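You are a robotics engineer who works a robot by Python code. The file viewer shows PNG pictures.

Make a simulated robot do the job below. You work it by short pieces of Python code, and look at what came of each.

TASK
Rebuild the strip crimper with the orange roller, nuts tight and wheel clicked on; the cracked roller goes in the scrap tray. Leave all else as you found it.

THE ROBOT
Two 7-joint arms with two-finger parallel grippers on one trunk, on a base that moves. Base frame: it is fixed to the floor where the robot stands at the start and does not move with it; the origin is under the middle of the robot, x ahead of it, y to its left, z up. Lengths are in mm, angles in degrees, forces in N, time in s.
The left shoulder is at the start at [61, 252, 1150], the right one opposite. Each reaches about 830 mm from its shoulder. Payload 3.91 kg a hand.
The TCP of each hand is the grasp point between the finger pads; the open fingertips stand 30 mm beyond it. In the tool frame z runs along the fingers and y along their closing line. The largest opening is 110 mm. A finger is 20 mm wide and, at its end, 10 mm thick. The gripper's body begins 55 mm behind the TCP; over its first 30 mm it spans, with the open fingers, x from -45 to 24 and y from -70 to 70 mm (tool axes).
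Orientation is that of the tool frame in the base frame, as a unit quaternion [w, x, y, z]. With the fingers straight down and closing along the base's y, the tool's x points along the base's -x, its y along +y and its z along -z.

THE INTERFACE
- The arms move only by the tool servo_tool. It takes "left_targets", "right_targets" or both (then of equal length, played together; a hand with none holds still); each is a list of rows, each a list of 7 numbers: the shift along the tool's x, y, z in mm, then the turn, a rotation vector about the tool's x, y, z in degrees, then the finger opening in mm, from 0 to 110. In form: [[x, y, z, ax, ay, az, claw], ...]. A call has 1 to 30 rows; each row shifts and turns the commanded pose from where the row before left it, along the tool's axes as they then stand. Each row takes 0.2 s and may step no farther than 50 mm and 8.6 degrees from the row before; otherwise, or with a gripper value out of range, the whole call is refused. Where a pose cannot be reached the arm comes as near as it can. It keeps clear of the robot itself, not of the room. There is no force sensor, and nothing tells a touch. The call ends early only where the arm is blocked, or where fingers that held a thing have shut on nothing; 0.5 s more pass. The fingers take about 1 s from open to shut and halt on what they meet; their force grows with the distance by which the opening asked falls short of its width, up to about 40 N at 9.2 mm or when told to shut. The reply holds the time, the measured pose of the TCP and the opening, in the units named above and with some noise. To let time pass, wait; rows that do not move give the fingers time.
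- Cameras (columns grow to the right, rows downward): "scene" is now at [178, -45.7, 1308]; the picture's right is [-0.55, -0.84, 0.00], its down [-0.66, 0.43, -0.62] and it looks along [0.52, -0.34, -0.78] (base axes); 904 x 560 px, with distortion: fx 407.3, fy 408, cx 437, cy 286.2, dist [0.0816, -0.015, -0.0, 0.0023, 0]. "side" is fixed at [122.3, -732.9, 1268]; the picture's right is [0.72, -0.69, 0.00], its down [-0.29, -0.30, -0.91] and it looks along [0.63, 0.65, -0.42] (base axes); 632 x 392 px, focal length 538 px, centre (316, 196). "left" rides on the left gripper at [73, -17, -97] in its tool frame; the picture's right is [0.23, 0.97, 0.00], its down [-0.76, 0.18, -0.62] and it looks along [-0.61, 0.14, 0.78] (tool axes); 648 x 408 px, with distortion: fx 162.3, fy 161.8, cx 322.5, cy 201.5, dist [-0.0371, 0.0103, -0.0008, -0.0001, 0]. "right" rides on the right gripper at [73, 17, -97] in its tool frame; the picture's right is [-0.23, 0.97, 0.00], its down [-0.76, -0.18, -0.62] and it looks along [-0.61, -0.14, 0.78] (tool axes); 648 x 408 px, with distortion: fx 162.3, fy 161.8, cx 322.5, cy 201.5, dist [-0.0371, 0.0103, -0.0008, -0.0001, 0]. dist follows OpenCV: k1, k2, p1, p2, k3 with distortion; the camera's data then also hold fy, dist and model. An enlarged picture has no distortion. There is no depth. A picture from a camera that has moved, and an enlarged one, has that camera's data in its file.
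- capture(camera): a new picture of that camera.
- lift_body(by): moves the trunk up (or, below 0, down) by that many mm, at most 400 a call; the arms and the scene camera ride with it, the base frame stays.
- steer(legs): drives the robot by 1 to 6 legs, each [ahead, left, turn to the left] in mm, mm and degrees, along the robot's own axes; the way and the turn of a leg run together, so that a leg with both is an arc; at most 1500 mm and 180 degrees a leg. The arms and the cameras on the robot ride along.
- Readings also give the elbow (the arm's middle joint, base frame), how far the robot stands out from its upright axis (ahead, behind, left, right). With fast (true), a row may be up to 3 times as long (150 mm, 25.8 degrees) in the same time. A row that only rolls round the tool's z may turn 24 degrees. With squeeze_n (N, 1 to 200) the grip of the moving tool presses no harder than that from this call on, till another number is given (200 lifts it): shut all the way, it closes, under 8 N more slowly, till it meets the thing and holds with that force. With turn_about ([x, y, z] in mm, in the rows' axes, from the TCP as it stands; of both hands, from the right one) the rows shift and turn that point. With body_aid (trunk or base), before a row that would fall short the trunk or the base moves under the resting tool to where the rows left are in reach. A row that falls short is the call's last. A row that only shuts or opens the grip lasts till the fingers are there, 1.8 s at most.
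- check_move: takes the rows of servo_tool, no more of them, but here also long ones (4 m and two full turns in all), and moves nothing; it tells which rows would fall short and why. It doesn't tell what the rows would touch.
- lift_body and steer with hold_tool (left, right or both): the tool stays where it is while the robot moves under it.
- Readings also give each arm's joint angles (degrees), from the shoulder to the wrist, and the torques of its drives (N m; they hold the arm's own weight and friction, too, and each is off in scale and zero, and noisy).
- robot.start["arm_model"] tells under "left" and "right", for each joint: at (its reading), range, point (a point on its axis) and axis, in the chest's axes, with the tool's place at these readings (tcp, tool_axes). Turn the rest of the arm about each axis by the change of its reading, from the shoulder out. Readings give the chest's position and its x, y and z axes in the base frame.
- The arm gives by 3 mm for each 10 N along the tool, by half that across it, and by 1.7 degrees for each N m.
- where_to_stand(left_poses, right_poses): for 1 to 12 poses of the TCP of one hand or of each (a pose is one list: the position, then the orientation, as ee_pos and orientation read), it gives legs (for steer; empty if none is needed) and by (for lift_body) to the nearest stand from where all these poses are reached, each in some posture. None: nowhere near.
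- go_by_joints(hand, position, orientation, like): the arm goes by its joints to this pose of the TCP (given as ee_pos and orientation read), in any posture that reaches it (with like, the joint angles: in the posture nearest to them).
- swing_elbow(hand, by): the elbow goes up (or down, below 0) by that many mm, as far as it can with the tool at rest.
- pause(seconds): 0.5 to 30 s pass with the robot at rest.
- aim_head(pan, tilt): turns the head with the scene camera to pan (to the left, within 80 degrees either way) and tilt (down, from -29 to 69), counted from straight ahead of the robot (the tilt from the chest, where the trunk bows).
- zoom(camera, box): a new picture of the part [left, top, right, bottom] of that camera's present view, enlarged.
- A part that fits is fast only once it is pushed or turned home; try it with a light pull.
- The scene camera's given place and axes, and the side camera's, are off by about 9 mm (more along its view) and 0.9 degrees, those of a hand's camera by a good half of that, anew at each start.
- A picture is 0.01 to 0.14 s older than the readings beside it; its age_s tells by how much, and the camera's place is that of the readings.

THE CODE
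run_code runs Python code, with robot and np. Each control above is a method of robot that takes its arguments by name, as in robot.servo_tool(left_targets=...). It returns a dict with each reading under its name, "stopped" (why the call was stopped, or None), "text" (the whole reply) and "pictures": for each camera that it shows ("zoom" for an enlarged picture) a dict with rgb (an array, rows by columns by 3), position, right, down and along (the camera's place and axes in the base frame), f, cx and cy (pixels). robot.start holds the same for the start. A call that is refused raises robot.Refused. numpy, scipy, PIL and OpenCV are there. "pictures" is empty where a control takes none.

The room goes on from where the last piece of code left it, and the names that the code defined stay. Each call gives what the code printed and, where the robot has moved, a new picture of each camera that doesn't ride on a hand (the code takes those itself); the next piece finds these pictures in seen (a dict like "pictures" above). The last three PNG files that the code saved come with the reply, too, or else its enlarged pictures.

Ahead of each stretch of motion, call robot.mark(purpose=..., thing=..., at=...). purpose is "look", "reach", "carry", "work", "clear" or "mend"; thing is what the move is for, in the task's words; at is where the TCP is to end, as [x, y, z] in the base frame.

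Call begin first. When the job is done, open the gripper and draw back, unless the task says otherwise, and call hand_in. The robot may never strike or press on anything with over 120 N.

Request:
begin()

```text
The code runs in /workdir/runs/start0.
time_s: 0.0
left_ee_pos: [431.8, 10.1, 1043.6]
left_orientation: [0.0, 0.0, 1.0, 0.0]
left_gripper_width: 109.9
left_joint angles: [105.4, 10.7, -64.2, 101.7, 84.4, -115.2, 87.4]
left_joint torques: [16.25, -2.37, 7.94, 0.01, 0.05, 0.01, -0.07]
left_elbow: [390.7, 289.1, 1104.9]
right_ee_pos: [312.4, -300.5, 957.7]
right_orientation: [0.0, 0.0, 1.0, 0.0]
right_gripper_width: 110.1
right_joint angles: [59.2, 65.1, -27.6, 143.8, 84.3, -111.5, 65.5]
right_joint torques: [8.72, 7.87, 5.86, 0.72, 0.01, -0.01, 0.01]
right_elbow: [168.1, -546.2, 1038.2]
trunk travel left (down, up): [-413.0, 102.0]
robot x, y, heading: [-0.5, -0.0, -0.0]
stands out: [484.0, 286.0, 351.0, 624.0]
chest position: [42.3, -0.8, 1158.4]
chest axes: [[0.9025, 0.0, -0.4306], [0.0, 1.0, 0.0], [0.4306, 0.0, 0.9025]]
head pan, tilt: [-33.2, 51.6]
at 0 s; pictures: scene, side
```

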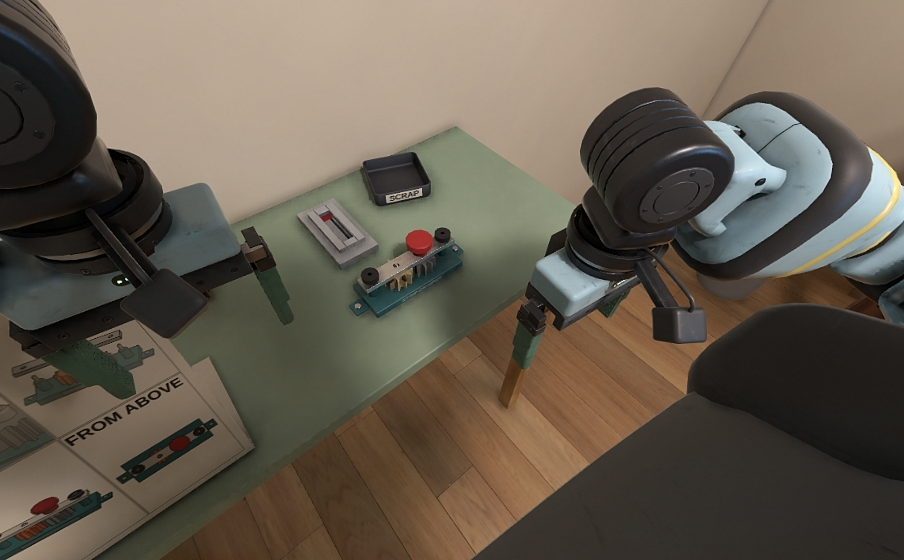

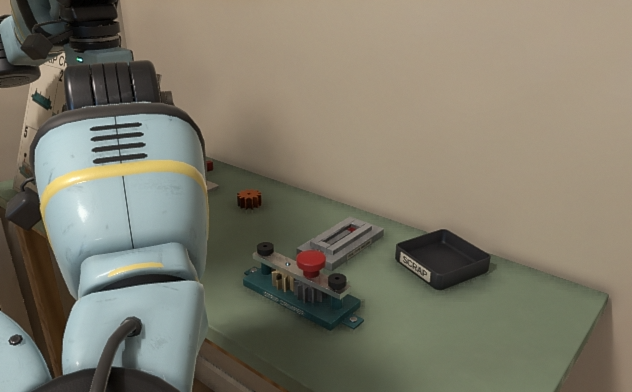

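```python
from PIL import Image
import json
def sv(p,name): Image.fromarray(p['rgb']).save(name)
print(robot.start.keys())
print(robot.start['arm_model'])
r=robot.zoom(camera='scene',box=[330,200,490,330]); sv(r['pictures']['zoom'],'z1.png'); print({k:v for k,v in r['pictures']['zoom'].items() if k!='rgb'}, r['pictures']['zoom']['rgb'].shape)
r=robot.zoom(camera='side',box=[230,210,390,340]); sv(r['pictures']['zoom'],'z2.png')
r=robot.zoom(camera='scene',box=[0,300,280,560]); sv(r['pictures']['zoom'],'z3.png')
```

```text
dict_keys(['stopped', 'text', 'time_s', 'left_ee_pos', 'left_orientation', 'left_gripper_width', 'left_joint angles', 'left_joint torques', 'left_elbow', 'right_ee_pos', 'right_orientation', 'right_gripper_width', 'right_joint angles', 'right_joint torques', 'right_elbow', 'trunk travel left (down, up)', 'robot x, y, heading', 'stands out', 'chest position', 'chest axes', 'head pan, tilt', 'pictures', 'arm_model'])
{'left': {'at': [105.38, 10.74, -64.23, 101.69, 84.39, -115.17, 87.43], 'range': [[-66.0, 170.0], [-23.0, 147.0], [-147.0, 147.0], [2.0, 144.0], [-164.0, 164.0], [-115.0, 115.0], [-172.0, 172.0]], 'point': [[20.0, 182.0, 0.0], [20.0, 252.0, 0.0], [114.6, 270.6, 26.0], [336.7, 287.5, 100.6], [350.4, 198.7, 150.6], [319.8, 9.8, 234.4], [343.5, 9.8, 184.8]], 'axis': [[0.0, -1.0, 0.0], [-0.2652, 0.0, 0.9642], [-0.9473, -0.1864, -0.2606], [0.317, -0.4272, -0.8468], [0.1464, 0.9042, -0.4013], [-0.9016, -0.0449, -0.4303], [-0.4307, 0.0, 0.9025]], 'slides': [False, False, False, False, False, False, False], 'tcp': [401.6, 9.8, 62.9], 'tool_axes': [[-0.9025, -0.0002, -0.4307], [-0.0002, 1.0, 0.0], [0.4307, 0.0, -0.9025]]}, 'right': {'at': [59.18, 65.12, -27.59, 143.81, 84.26, -111.51, 65.54], 'range': [[-66.0, 170.0], [-23.0, 147.0], [-147.0, 147.0],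 [2.0, 144.0], [-164.0, 164.0], [-115.0, 115.0], [-172.0, 172.0]], 'point': [[20.0, -182.0, 0.0], [20.0, -252.0, 0.0], [56.1, -342.6, -21.5], [164.7, -548.1, -55.4], [209.5, -476.1, 2.8], [249.1, -299.1, 106.5], [272.8, -299.2, 56.8]], 'axis': [[0.0, -1.0, 0.0], [-0.5124, 0.0, -0.8588], [0.3613, -0.9072, -0.2156], [-0.4531, -0.3729, 0.8097], [0.1896, 0.8472, 0.4962], [0.8213, -0.4138, 0.3927], [0.431, -0.0008, -0.9023]], 'slides': [False, False, False, False, False, False, False], 'tcp': [331.0, -299.3, -65.0], 'tool_axes': [[-0.9023, -0.0003, -0.431], [0.0, 1.0, -0.0009], [0.431, -0.0008, -0.9023]]}}
{'position': array([ 178. ,  -45.7, 1308. ]), 'right': array([-0.5475, -0.8368,  0.    ]), 'down': array([-0.6562,  0.4293, -0.6205]), 'along': array([ 0.5193, -0.3397, -0.7842]), 'f': 1775.3, 'cx': 568.8, 'cy': 373.8, 'age_s': 0.049} (564, 904, 3)
at 0 s; pictures: z1.png, z2.png, z3.png
```

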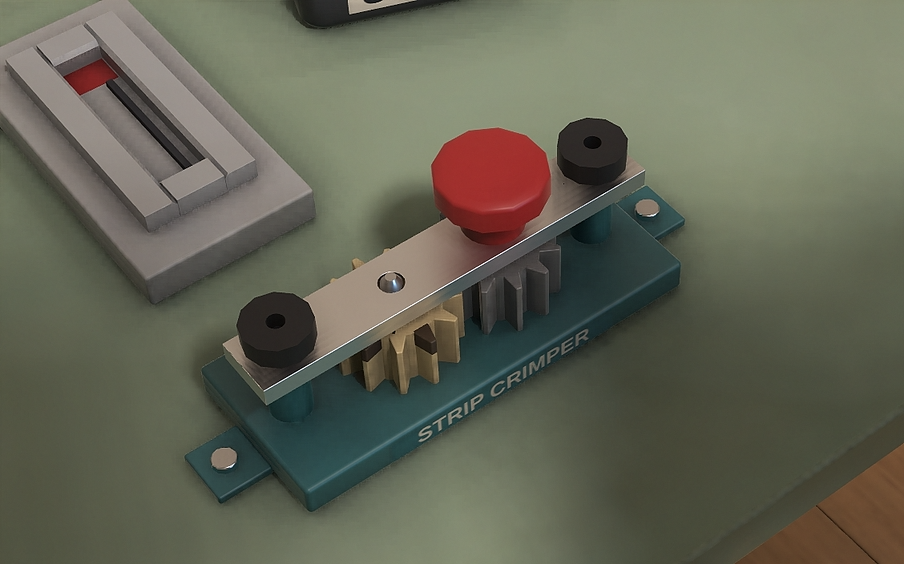

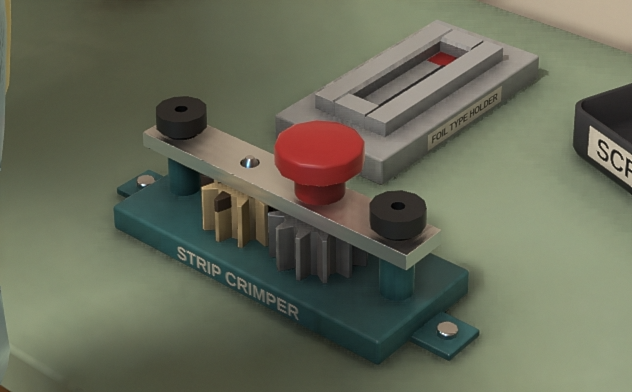

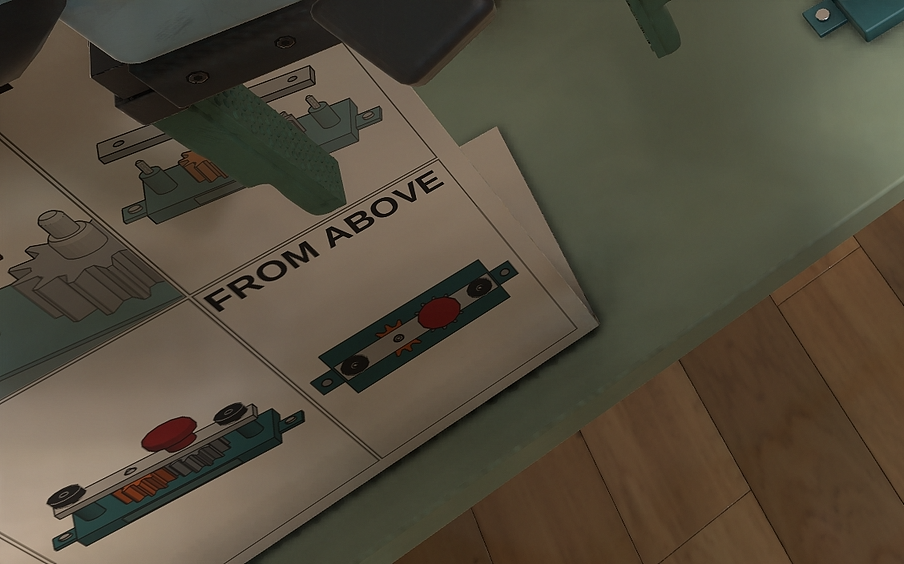

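```python
r=robot.capture(camera='left'); pl=r['pictures']['left']; 
r=robot.capture(camera='right'); pr=r['pictures']['right']
Image.fromarray(pl['rgb']).resize((1296,816),Image.LANCZOS).save('l.png')
Image.fromarray(pr['rgb']).resize((1296,816),Image.LANCZOS).save('r.png')
print({k:v for k,v in pl.items() if k!='rgb'})
print({k:v for k,v in pr.items() if k!='rgb'})
r=robot.zoom(camera='side',box=[0,0,300,260]); sv(r['pictures']['zoom'],'z2.png')
```

```text
{'position': array([ 358.9,   -8.4, 1140.3]), 'right': array([-2.284e-01,  9.736e-01, -2.000e-04]), 'down': array([0.7608, 0.1786, 0.6239]), 'along': array([ 0.6075,  0.1423, -0.7815]), 'f': 162.3, 'cx': 322.5, 'cy': 201.5, 'fy': 161.8, 'dist': array([-0.0371,  0.0103, -0.0008, -0.0001,  0.    ]), 'model': 'radial', 'age_s': 0.039}
{'position': array([ 239.9, -283.2, 1054.2]), 'right': array([ 0.2264,  0.974 , -0.001 ]), 'down': array([ 0.7612, -0.1763,  0.6242]), 'along': array([ 0.6078, -0.1421, -0.7813]), 'f': 162.3, 'cx': 322.5, 'cy': 201.5, 'fy': 161.8, 'dist': array([-0.0371,  0.0103, -0.0008, -0.0001,  0.    ]), 'model': 'radial', 'age_s': 0.039}
at 0 s; pictures: l.png, r.png, z2.png
```

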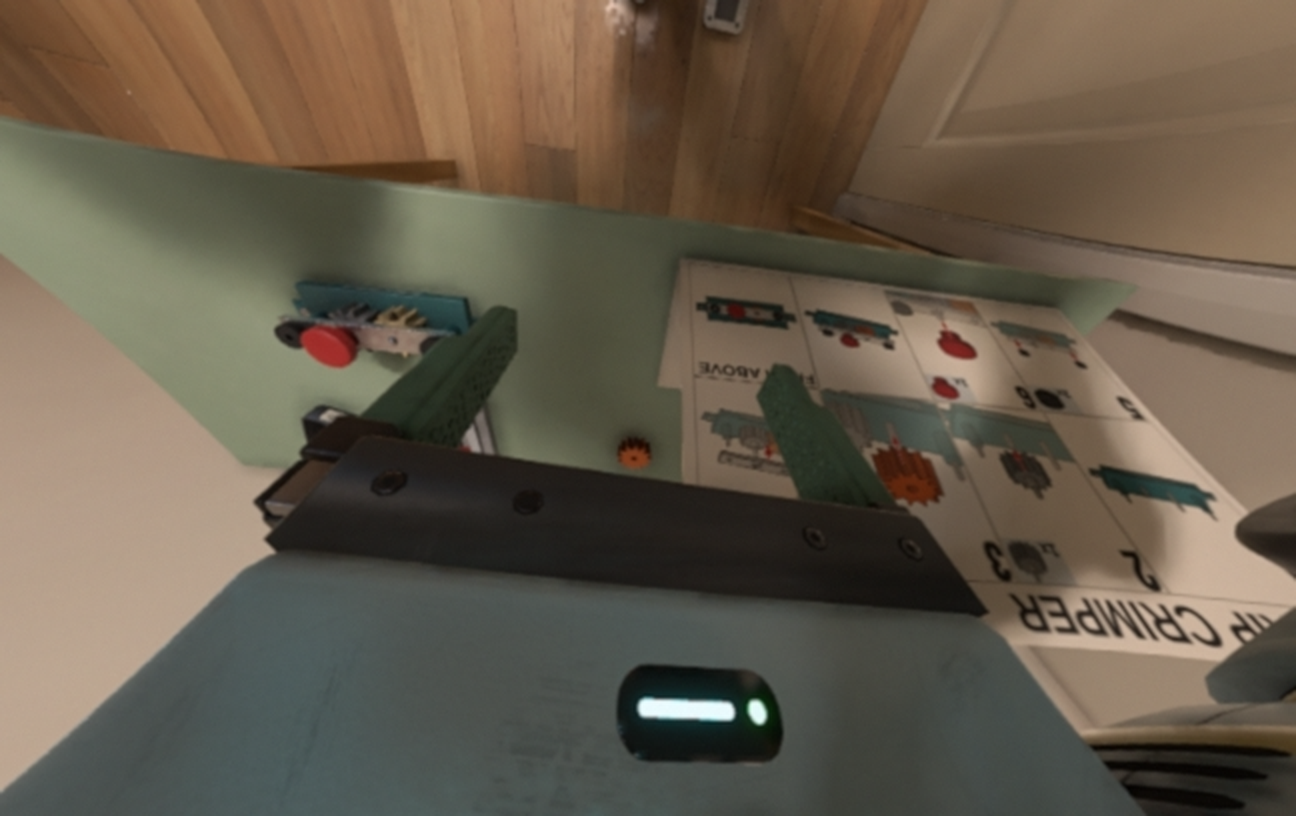

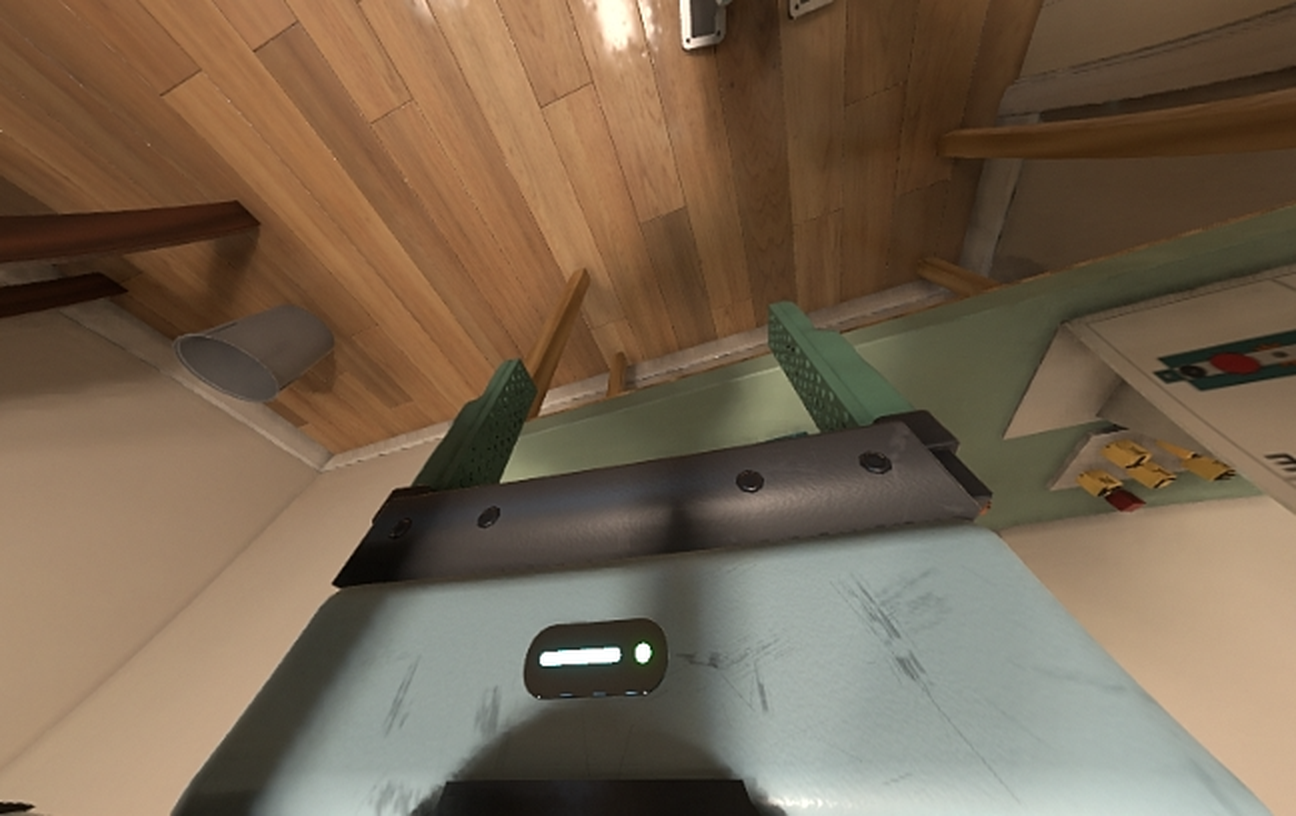

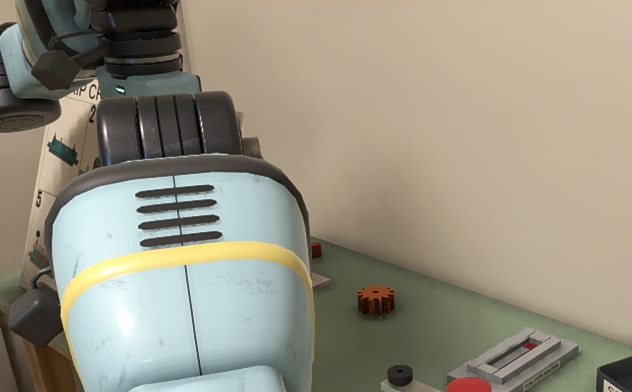

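```python
def zoom(cam,box,name=None,rot=False):
    p=robot.zoom(camera=cam,box=[int(round(b)) for b in box])['pictures']['zoom']
    if name:
        im=Image.fromarray(p['rgb'])
        if rot: im=im.rotate(180)
        im.save(name)
    return p
p=zoom('left',[330,110,648,330],'z1.png',True)
p=zoom('left',[430,130,590,230],'z2.png',True)
p=zoom('left',[400,185,580,305],'z3.png',True)
```

```text
at 0 s; pictures: z1.png, z2.png, z3.png
```

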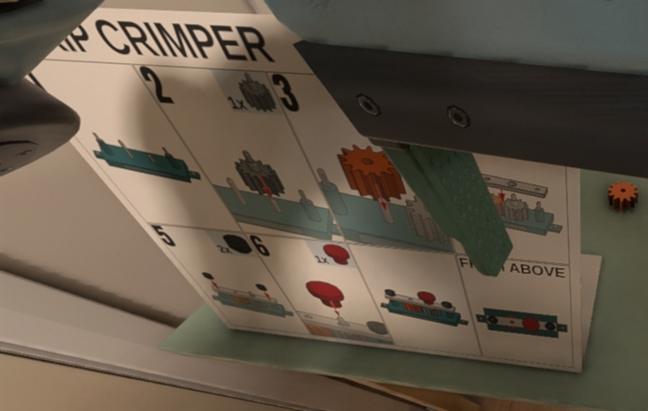

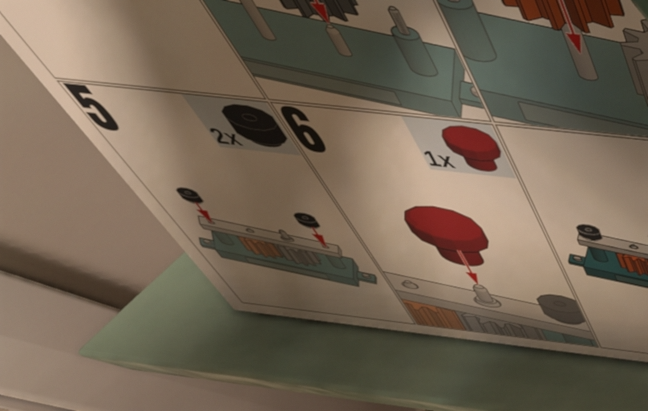

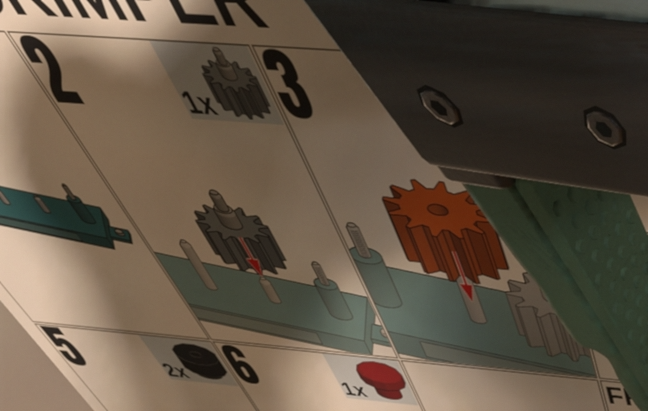

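```python
p=zoom('scene',[0,390,90,470],'z1.png')
ps=zoom('scene',[340,215,480,325],'z2.png')
pd=zoom('side',[238,232,370,335],'z3.png')
for q in (ps,pd): print({k:v for k,v in q.items() if k!='rgb'}, q['rgb'].shape)
```

```text
{'position': array([ 178. ,  -45.7, 1308. ]), 'right': array([-0.5475, -0.8368,  0.    ]), 'down': array([-0.6562,  0.4293, -0.6205]), 'along': array([ 0.5193, -0.3397, -0.7842]), 'f': 2096.4, 'cx': 590.4, 'cy': 364.9, 'age_s': 0.049} (564, 904, 3)
{'position': array([ 122.3, -732.9, 1268. ]), 'right': array([ 0.7202, -0.6938,  0.    ]), 'down': array([-0.2917, -0.3028, -0.9073]), 'along': array([ 0.6295,  0.6534, -0.4204]), 'f': 2049.5, 'cx': 361.7, 'cy': -137.0, 'age_s': 0.049} (392, 632, 3)
at 0 s; pictures: z1.png, z2.png, z3.png
```

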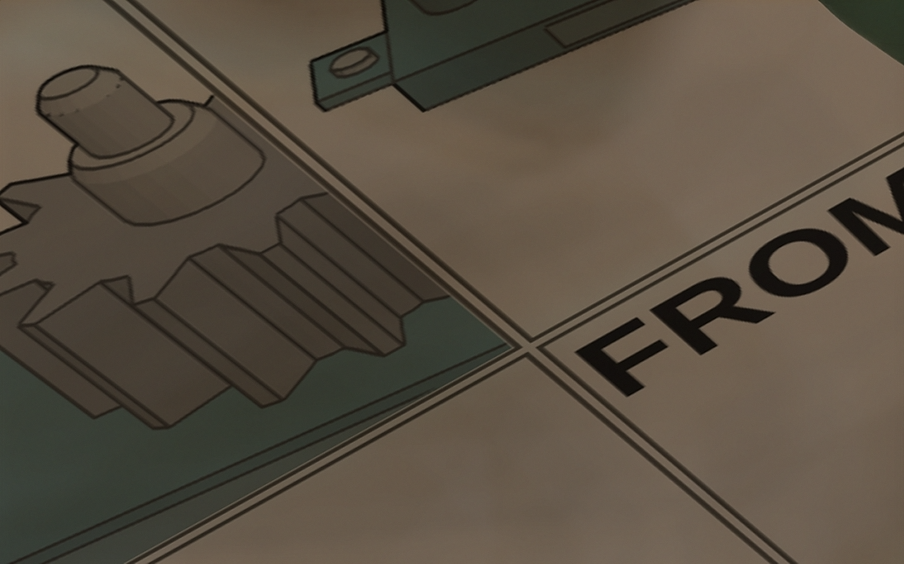

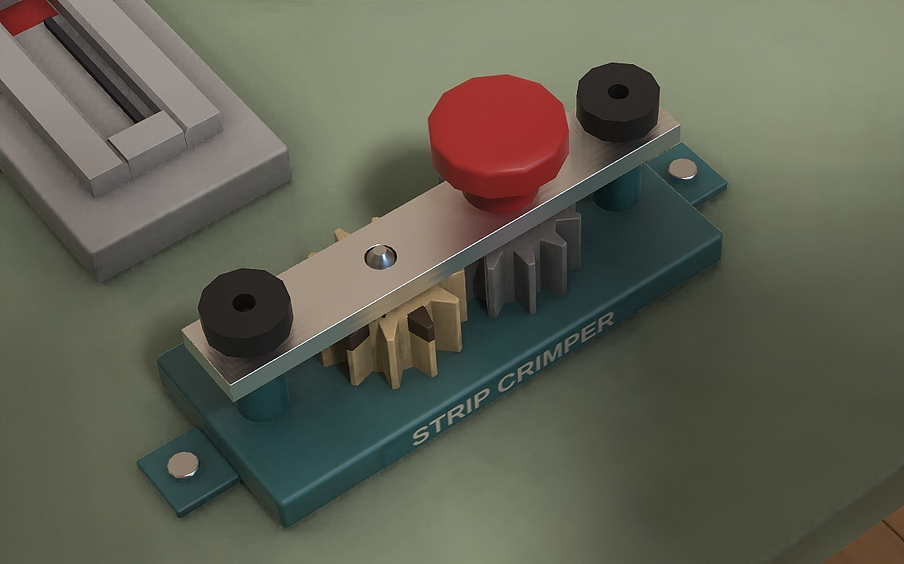

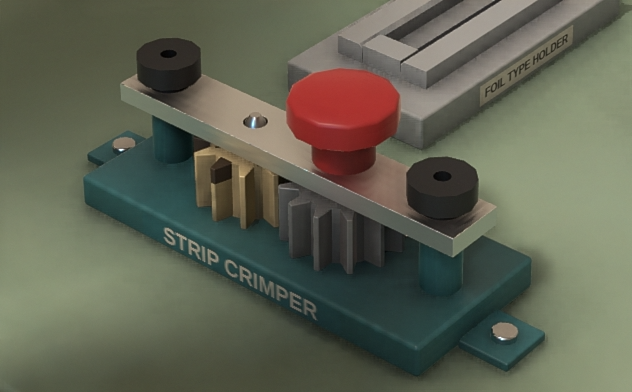

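```python
import cv2
from scipy.spatial.transform import Rotation as Rot
from scipy.optimize import least_squares
np.set_printoptions(precision=2,suppress=True,linewidth=160)
def camR(p): return np.array([p['right'],p['down'],p['along']]).T
def Kof(p): return np.array([[p['f'],0,p['cx']],[0,p.get('fy',p['f']),p['cy']],[0,0,1.]])
def nrm(p,uv):
    d=p.get('dist',None)
    if d is None: return np.array([(uv[0]-p['cx'])/p['f'],(uv[1]-p['cy'])/p.get('fy',p['f']),1.])
    x=cv2.undistortPointsIter(np.array([[uv]],float),Kof(p),np.array(d,float),None,None,(3,100,1e-10))[0,0]
    return np.array([x[0],x[1],1.])
def ray(p,uv):
    d=camR(p)@nrm(p,uv); return np.array(p['position'],float),d/np.linalg.norm(d)
def proj(p,X):
    X=np.atleast_2d(X); c=(X-p['position'])@camR(p)
    d=p.get('dist',np.zeros(5))
    uv,_=cv2.projectPoints(c,np.zeros(3),np.zeros(3),Kof(p),np.array(d,float)); return uv[:,0].squeeze()
def tri(rs):
    A=np.zeros((3,3));b=np.zeros(3)
    for o,d in rs:
        M=np.eye(3)-np.outer(d,d);A+=M;b+=M@o
    X=np.linalg.solve(A,b)
    return X,[round(float(np.linalg.norm(np.cross(X-o,d))),2) for o,d in rs]
def onz(p,uv,z):
    o,d=ray(p,uv); return o+d*(z-o[2])/d[2]
F0={'nutL':((244,302),(168.5,53.5)),'nutR':((618,91.5),(442.5,176)),'pin':((380.5,250.5),(255,117)),'wheel':((498,124),(343,96)),
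'scrL':((183,464),(123.5,143)),'scrR':((683,168),(504.5,330)),
'barFL':((231,387),(121,84)),'barFR':((680,124),(454,238)),'barBR':((668,110),(495,208)),
'baseFL':((283,503),(84,176)),'baseFR':((722,233),(418,346)),'baseFLb':((286,528),(85,203)),'baseFRb':((720,260),(417,376))}
for k,(a,b) in F0.items():
    print(k,*tri([ray(ps,a),ray(pd,b)]))
S0=robot.start['pictures']
print('orange',tri([ray(S0['side'],(249,195)),ray(pl,(317,228.5))]))
```

```text
nutL [ 553.   -172.9   856.92] [3.21, 3.21]
nutR [ 567.19 -308.87  856.72] [4.36, 4.36]
pin [ 557.76 -218.85  846.03] [3.31, 3.31]
wheel [ 562.03 -262.95  872.03] [4.24, 4.24]
scrL [ 550.31 -143.57  803.41] [2.81, 2.81]
scrR [ 570.52 -337.68  803.38] [4.39, 4.39]
barFL [ 538.8  -159.34  842.9 ] [3.37, 3.37]
barFR [ 556.32 -324.94  843.34] [4.68, 4.68]
barBR [ 569.43 -327.4   845.27] [10.59, 10.59]
baseFL [ 517.51 -160.34  810.05] [3.12, 3.12]
baseFR [ 535.5  -328.15  809.76] [4.65, 4.65]
baseFLb [ 517.65 -159.8   797.07] [2.92, 2.92]
baseFRb [ 535.35 -328.03  796.75] [4.59, 4.59]
orange (array([700.97,  56.4 , 823.81]), [3.3, 3.3])
at 0 s; pictures: none, as the robot has not moved
```

```python
pf1=zoom('scene',[490,270,650,380],'z1.png')
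pf2=zoom('right',[200,160,308,228],'z2.png')
pf3=zoom('right',[350,135,458,203],'z3.png')
for q in (pf1,pf2,pf3): print({k:v for k,v in q.items() if k!='rgb'}, q['rgb'].shape)
print('board corner',onz(S0['scene'],(254,449),797), 'foot back',onz(S0['scene'],(209,357),797))
for nm,uv in {'tableFR':(457,126),'edge1':(520,299),'edge2':(170,550),'back':(235,222),'scrapFL':(378,207),'scrapFR':(431,194),'holderFL':(343,268),'holderFR':(379,250)}.items(): print(nm,onz(S0['scene'],uv,797))
```

```text
{'position': array([ 178. ,  -45.7, 1308. ]), 'right': array([-0.55, -0.84,  0.  ]), 'down': array([-0.66,  0.43, -0.62]), 'along': array([ 0.52, -0.34, -0.78]), 'f': 2104.0, 'cx': -221.5, 'cy': 83.2, 'age_s': 0.049} (564, 904, 3)
{'position': array([ 239.9, -283.2, 1054.2]), 'right': array([ 0.23,  0.97, -0.  ]), 'down': array([ 0.76, -0.18,  0.62]), 'along': array([ 0.61, -0.14, -0.78]), 'f': 953.1, 'cx': 733.2, 'cy': 249.8, 'age_s': 0.039} (411, 648, 3)
{'position': array([ 239.9, -283.2, 1054.2]), 'right': array([ 0.23,  0.97, -0.  ]), 'down': array([ 0.76, -0.18,  0.62]), 'along': array([ 0.61, -0.14, -0.78]), 'f': 944.4, 'cx': -160.3, 'cy': 399.3, 'age_s': 0.039} (411, 648, 3)
board corner [429.17  51.54 797.  ] foot back [584.76  64.48 797.  ]
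tableFR [ 880.71 -559.5   797.  ]
edge1 [ 424.58 -361.11  797.  ]
edge2 [378.74 150.53 797.  ]
back [837.08 -44.16 797.  ]
scrapFL [ 735.93 -277.92  797.  ]
scrapFR [ 713.22 -381.81  797.  ]
holderFL [ 633.52 -157.95  797.  ]
holderFR [ 637.19 -226.98  797.  ]
at 0 s; pictures: z1.png, z2.png, z3.png
```

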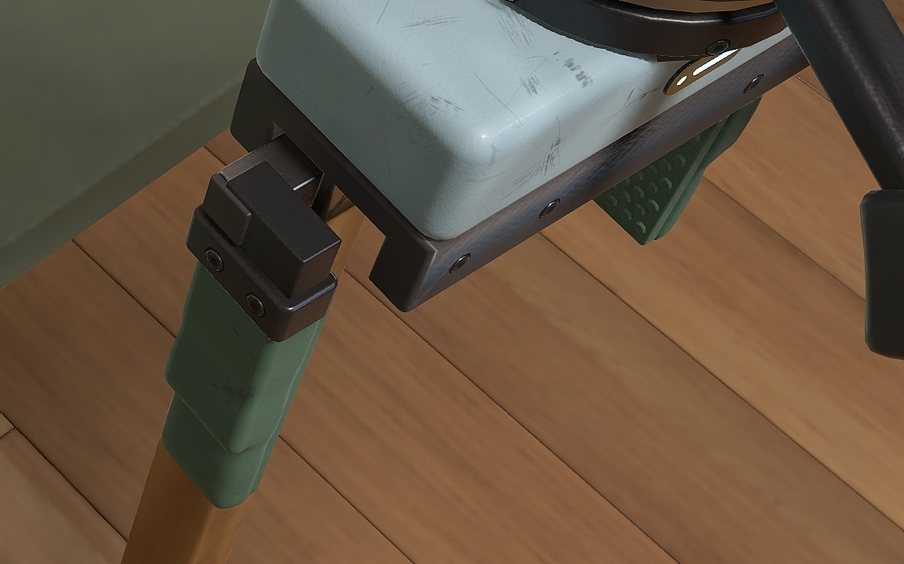

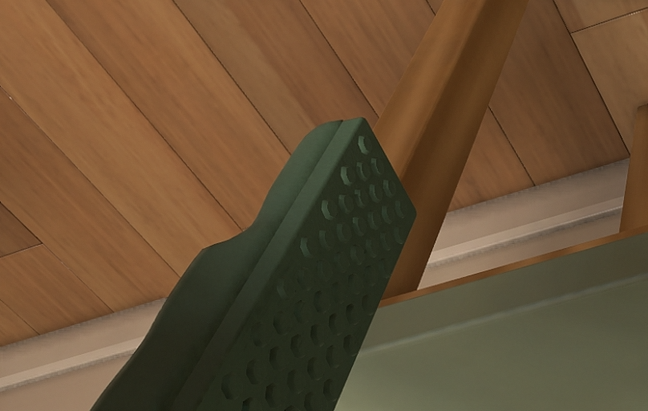

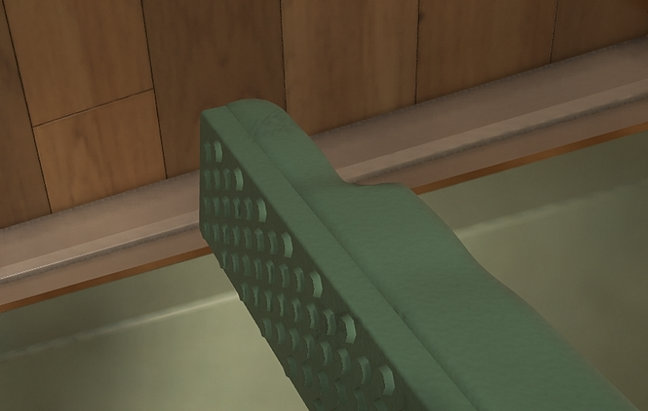

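```python
def Rq(q): return Rot.from_quat([q[1],q[2],q[3],q[0]]).as_matrix()
def qR(R):
    q=Rot.from_matrix(R).as_quat(); return [q[3],q[0],q[1],q[2]]
r=robot.capture(camera='right'); print(r['text'])
for i in range(5):
    r=robot.capture(camera='right'); print(r.get('right_ee_pos'),r.get('right_orientation'),r['pictures']['right']['position'],r['pictures']['right']['along'].tolist())
P0=np.array(robot.start['right_ee_pos']);R0=Rq(robot.start['right_orientation'])
for q,s in ((pf2,-1),(pf3,1)):
    print(proj(q,[P0+R0@[10,55*s,30],P0+R0@[-10,55*s,30]]))
print(proj(pf1,[P0+R0@[10,-55,30],P0+R0@[10,55,30],P0+R0@[10,65,30],P0+R0@[-10,65,30]]))
def Ryaw(a): return Rot.from_euler('z',a,degrees=True).as_matrix()@np.diag([-1.,1,-1])
d=R0.T@(np.array([562,-263,940])-P0)
print(robot.check_move(right_targets=[[*d,0,0,-6,60],[0,0,60,0,0,0,60],[0,0,0,0,0,90,60],[0,0,0,0,0,-90,60],[0,0,0,0,0,-90,60],[0,0,0,0,0,-90,60]])['text'])
```

```text
taken
None None [ 239.9 -283.2 1054.2] [0.6078, -0.1421, -0.7813]
None None [ 239.9 -283.2 1054.2] [0.6078, -0.1421, -0.7813]
None None [ 239.9 -283.2 1054.2] [0.6078, -0.1421, -0.7813]
None None [ 239.9 -283.2 1054.2] [0.6078, -0.1421, -0.7813]
None None [ 239.9 -283.2 1054.2] [0.6078, -0.1421, -0.7813]
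[[369.42 129.02]
 [424.29 229.36]]
[[206.04 126.08]
 [204.81 249.32]]
[[637.64 179.16]
 [262.53 418.17]
 [225.17 441.97]
 [161.93 370.37]]
every row is in reach
at 0 s; pictures: scene, side
```

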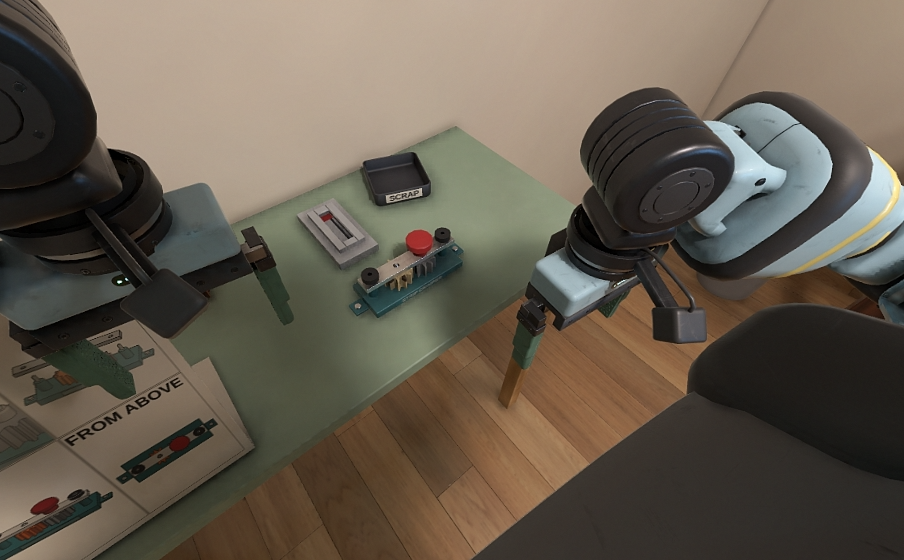

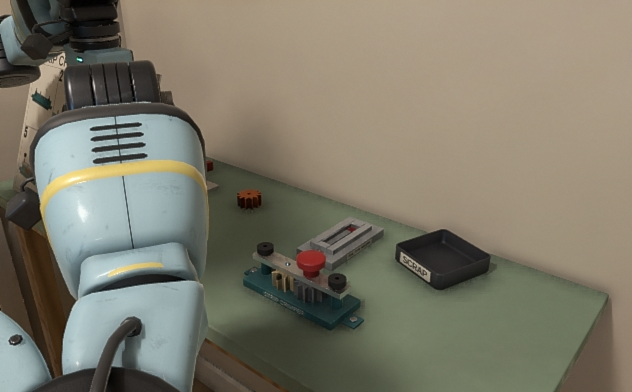

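```python
from scipy.interpolate import CubicSpline
cmd={'P':P0.copy(),'yaw':0.0,'g':110.0}
last=robot.start
def yawof(R): return np.degrees(np.arctan2(-R[0,1],R[1,1]))
def state(r=None):
    r=r or last
    P=np.array(r['right_ee_pos']);R=Rq(r['right_orientation'])
    print('t',r['time_s'],'P',P,'err',P-cmd['P'],'yaw %.2f (cmd %.2f)'%(yawof(R),cmd['yaw']),'tilt',np.degrees(R[:2,2]),'g',r['right_gripper_width'],'stop',r['stopped'])
    print('   q',r['right_joint angles'],'tau',r['right_joint torques'],'chest',r['chest position'])
def rows_from(poses):
    rows=[];P=cmd['P'].copy();R=Ryaw(cmd['yaw'])
    for (p,y,g) in poses:
        Rn=Ryaw(y);d=R.T@(np.array(p,float)-P);rv=Rot.from_matrix(R.T@Rn).as_rotvec(degrees=True)
        rows.append([float(round(v,4)) for v in (*d,*rv,g)]);P=np.array(p,float);R=Rn
    return rows
def play(poses,show=True,**kw):
    global last
    for i in range(0,len(poses),30):
        ch=poses[i:i+30]
        r=robot.servo_tool(right_targets=rows_from(ch),**kw); last=r
        cmd['P']=np.array(ch[-1][0],float);cmd['yaw']=ch[-1][1];cmd['g']=ch[-1][2]
        if show or r['stopped']: state(r)
        if r['stopped']:
            print(r['text']); raise RuntimeError('stopped')
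    return r
def prof(n):
    t=np.arange(1,n+1)/n
    return 0.45*t+0.55*(0.5-0.5*np.cos(np.pi*t))
def line(p=None,yaw=None,g=None,v=35,w=8.3,frm=None):
    a,y0,g0=frm if frm else (cmd['P'],cmd['yaw'],cmd['g'])
    a=np.array(a,float)
    p=a if p is None else np.array(p,float); yaw=y0 if yaw is None else yaw; g=g0 if g is None else g
    n=1
    while True:
        s=prof(n);m=np.diff(np.r_[0,s]).max()
        if m*np.linalg.norm(p-a)<=v and m*abs(yaw-y0)<=w: break
        n+=1
    return [(a+(p-a)*k,y0+(yaw-y0)*k,g) for k in s]
robot.mark(purpose='reach',thing='wheel',at=[562,-263,890])
r=play(line([505,-272,958],55,75))
print(r['text']); print(r['pictures'].keys())
p=robot.capture(camera='right')['pictures']['right']
Image.fromarray(p['rgb']).resize((1296,816),Image.LANCZOS).save('r.png')
print({k:v for k,v in p.items() if k!='rgb'})
```

```text
t 2.2 P [ 505.8 -271.   959.2] err [0.8 1.  1.2] yaw 54.77 (cmd 55.00) tilt [-0.31  0.1 ] g 74.9 stop None
   q [96.2, 48.2, -64.1, 102.8, 80.0, -103.7, -4.4] tau [16.05, 2.62, 8.22, 1.56, -0.1, -0.05, 0.02] chest [42.5, -0.7, 1158.0]
time_s: 2.2
left_ee_pos: [432.0, 10.2, 1043.6]
left_orientation: [0.0, 0.0, 1.0, 0.0]
left_gripper_width: 109.9
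left_joint angles: [105.5, 10.7, -64.2, 101.7, 84.4, -115.2, 87.5]
left_joint torques: [16.0, -2.29, 8.22, -0.45, 0.09, 0.04, -0.13]
left_elbow: [392.6, 289.4, 1106.1]
right_ee_pos: [505.8, -271.0, 959.2]
right_orientation: [-0.002, -0.46, 0.888, 0.002]
right_gripper_width: 74.9
right_joint angles: [96.2, 48.2, -64.1, 102.8, 80.0, -103.7, -4.4]
right_joint torques: [16.05, 2.62, 8.22, 1.56, -0.1, -0.05, 0.02]
right_elbow: [291.3, -482.4, 1084.0]
right joints allow a turn about the tool's z of: [180.0, -160.0]
trunk travel left (down, up): [-413.0, 102.0]
robot x, y, heading: [-0.5, -0.0, -0.0]
stands out: [566.0, 286.0, 350.0, 560.0]
chest position: [42.5, -0.7, 1158.0]
chest axes: [[0.9021, -0.0001, -0.4314], [0.0, 1.0, -0.0001], [0.4314, 0.0, 0.9021]]
head pan, tilt: [-33.2, 51.6]
dict_keys([])
{'position': array([ 450.9, -319.4, 1054.4]), 'right': array([-0.67,  0.75,  0.01]), 'down': array([0.59, 0.52, 0.62]), 'along': array([ 0.46,  0.42, -0.78]), 'f': 162.3, 'cx': 322.5, 'cy': 201.5, 'fy': 161.8, 'dist': array([-0.04,  0.01, -0.  , -0.  ,  0.  ]), 'model': 'radial', 'age_s': 0.041}
at 2 s; pictures: scene, side, r.png
```

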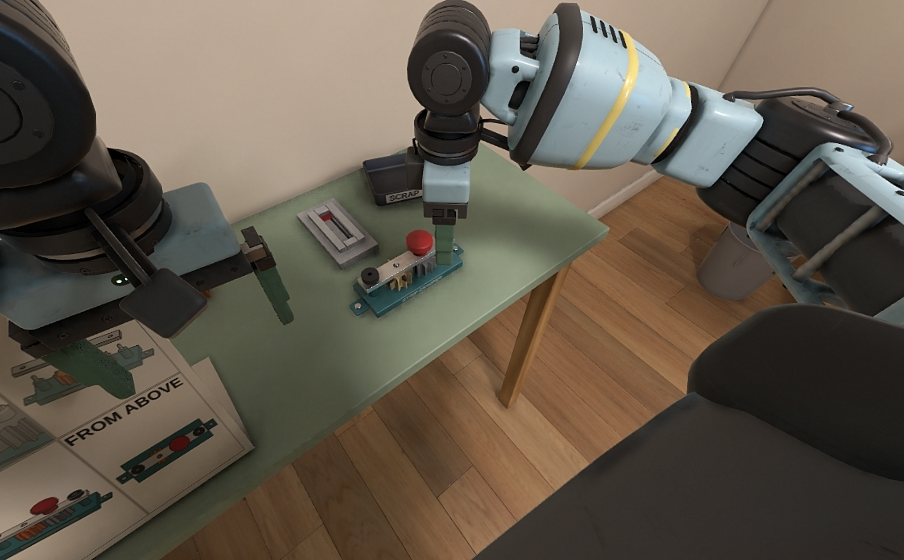

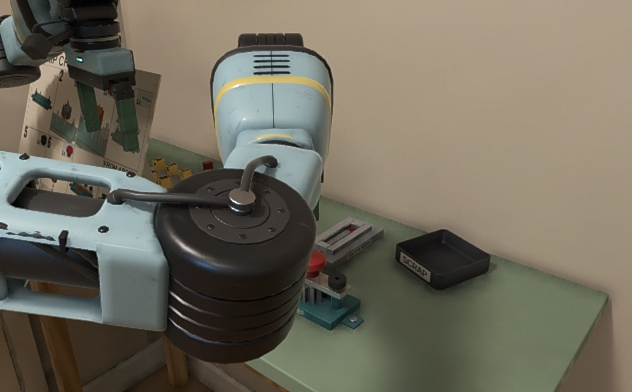

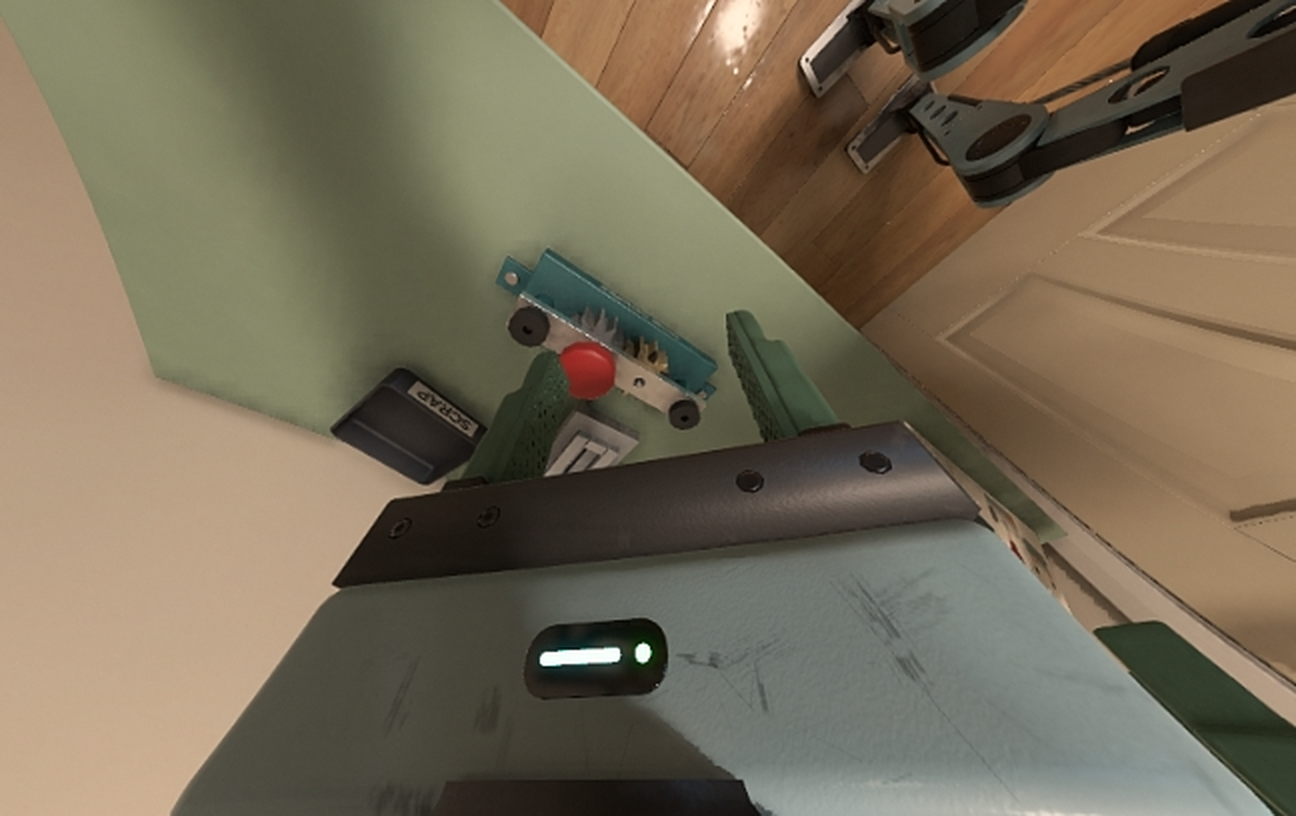

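```python
V={}
def shot(key,cam,box,name=None,sc=2):
    p=robot.zoom(camera=cam,box=[int(round(b)) for b in box])['pictures']['zoom']
    p=dict(p)
    if sc!=1:
        h,w=p['rgb'].shape[:2]
        p['rgb']=np.array(Image.fromarray(p['rgb']).resize((int(w*sc),int(h*sc)),Image.LANCZOS))
        p['f']*=sc;p['cx']*=sc;p['cy']*=sc
    p['cam']=cam;p['P']=np.array(last['right_ee_pos']);p['R']=Rq(last['right_orientation']);p['g']=last['right_gripper_width']
    V[key]=p
    if name: Image.fromarray(p['rgb']).save(name)
    return p
shot('A1','right',[244,120,364,218],'z1.png')
shot('A2','right',[262,140,392,215],'z2.png')
shot('As','scene',[340,205,490,325],'z3.png',sc=1.5)
print(V['As']['position'],V['As']['along'].tolist(),V['A1']['f'])
```

```text
[ 178.4  -45.6 1307.6] [0.5191, -0.3398, -0.7842] 1337.8
at 2 s; pictures: z1.png, z2.png, z3.png
```

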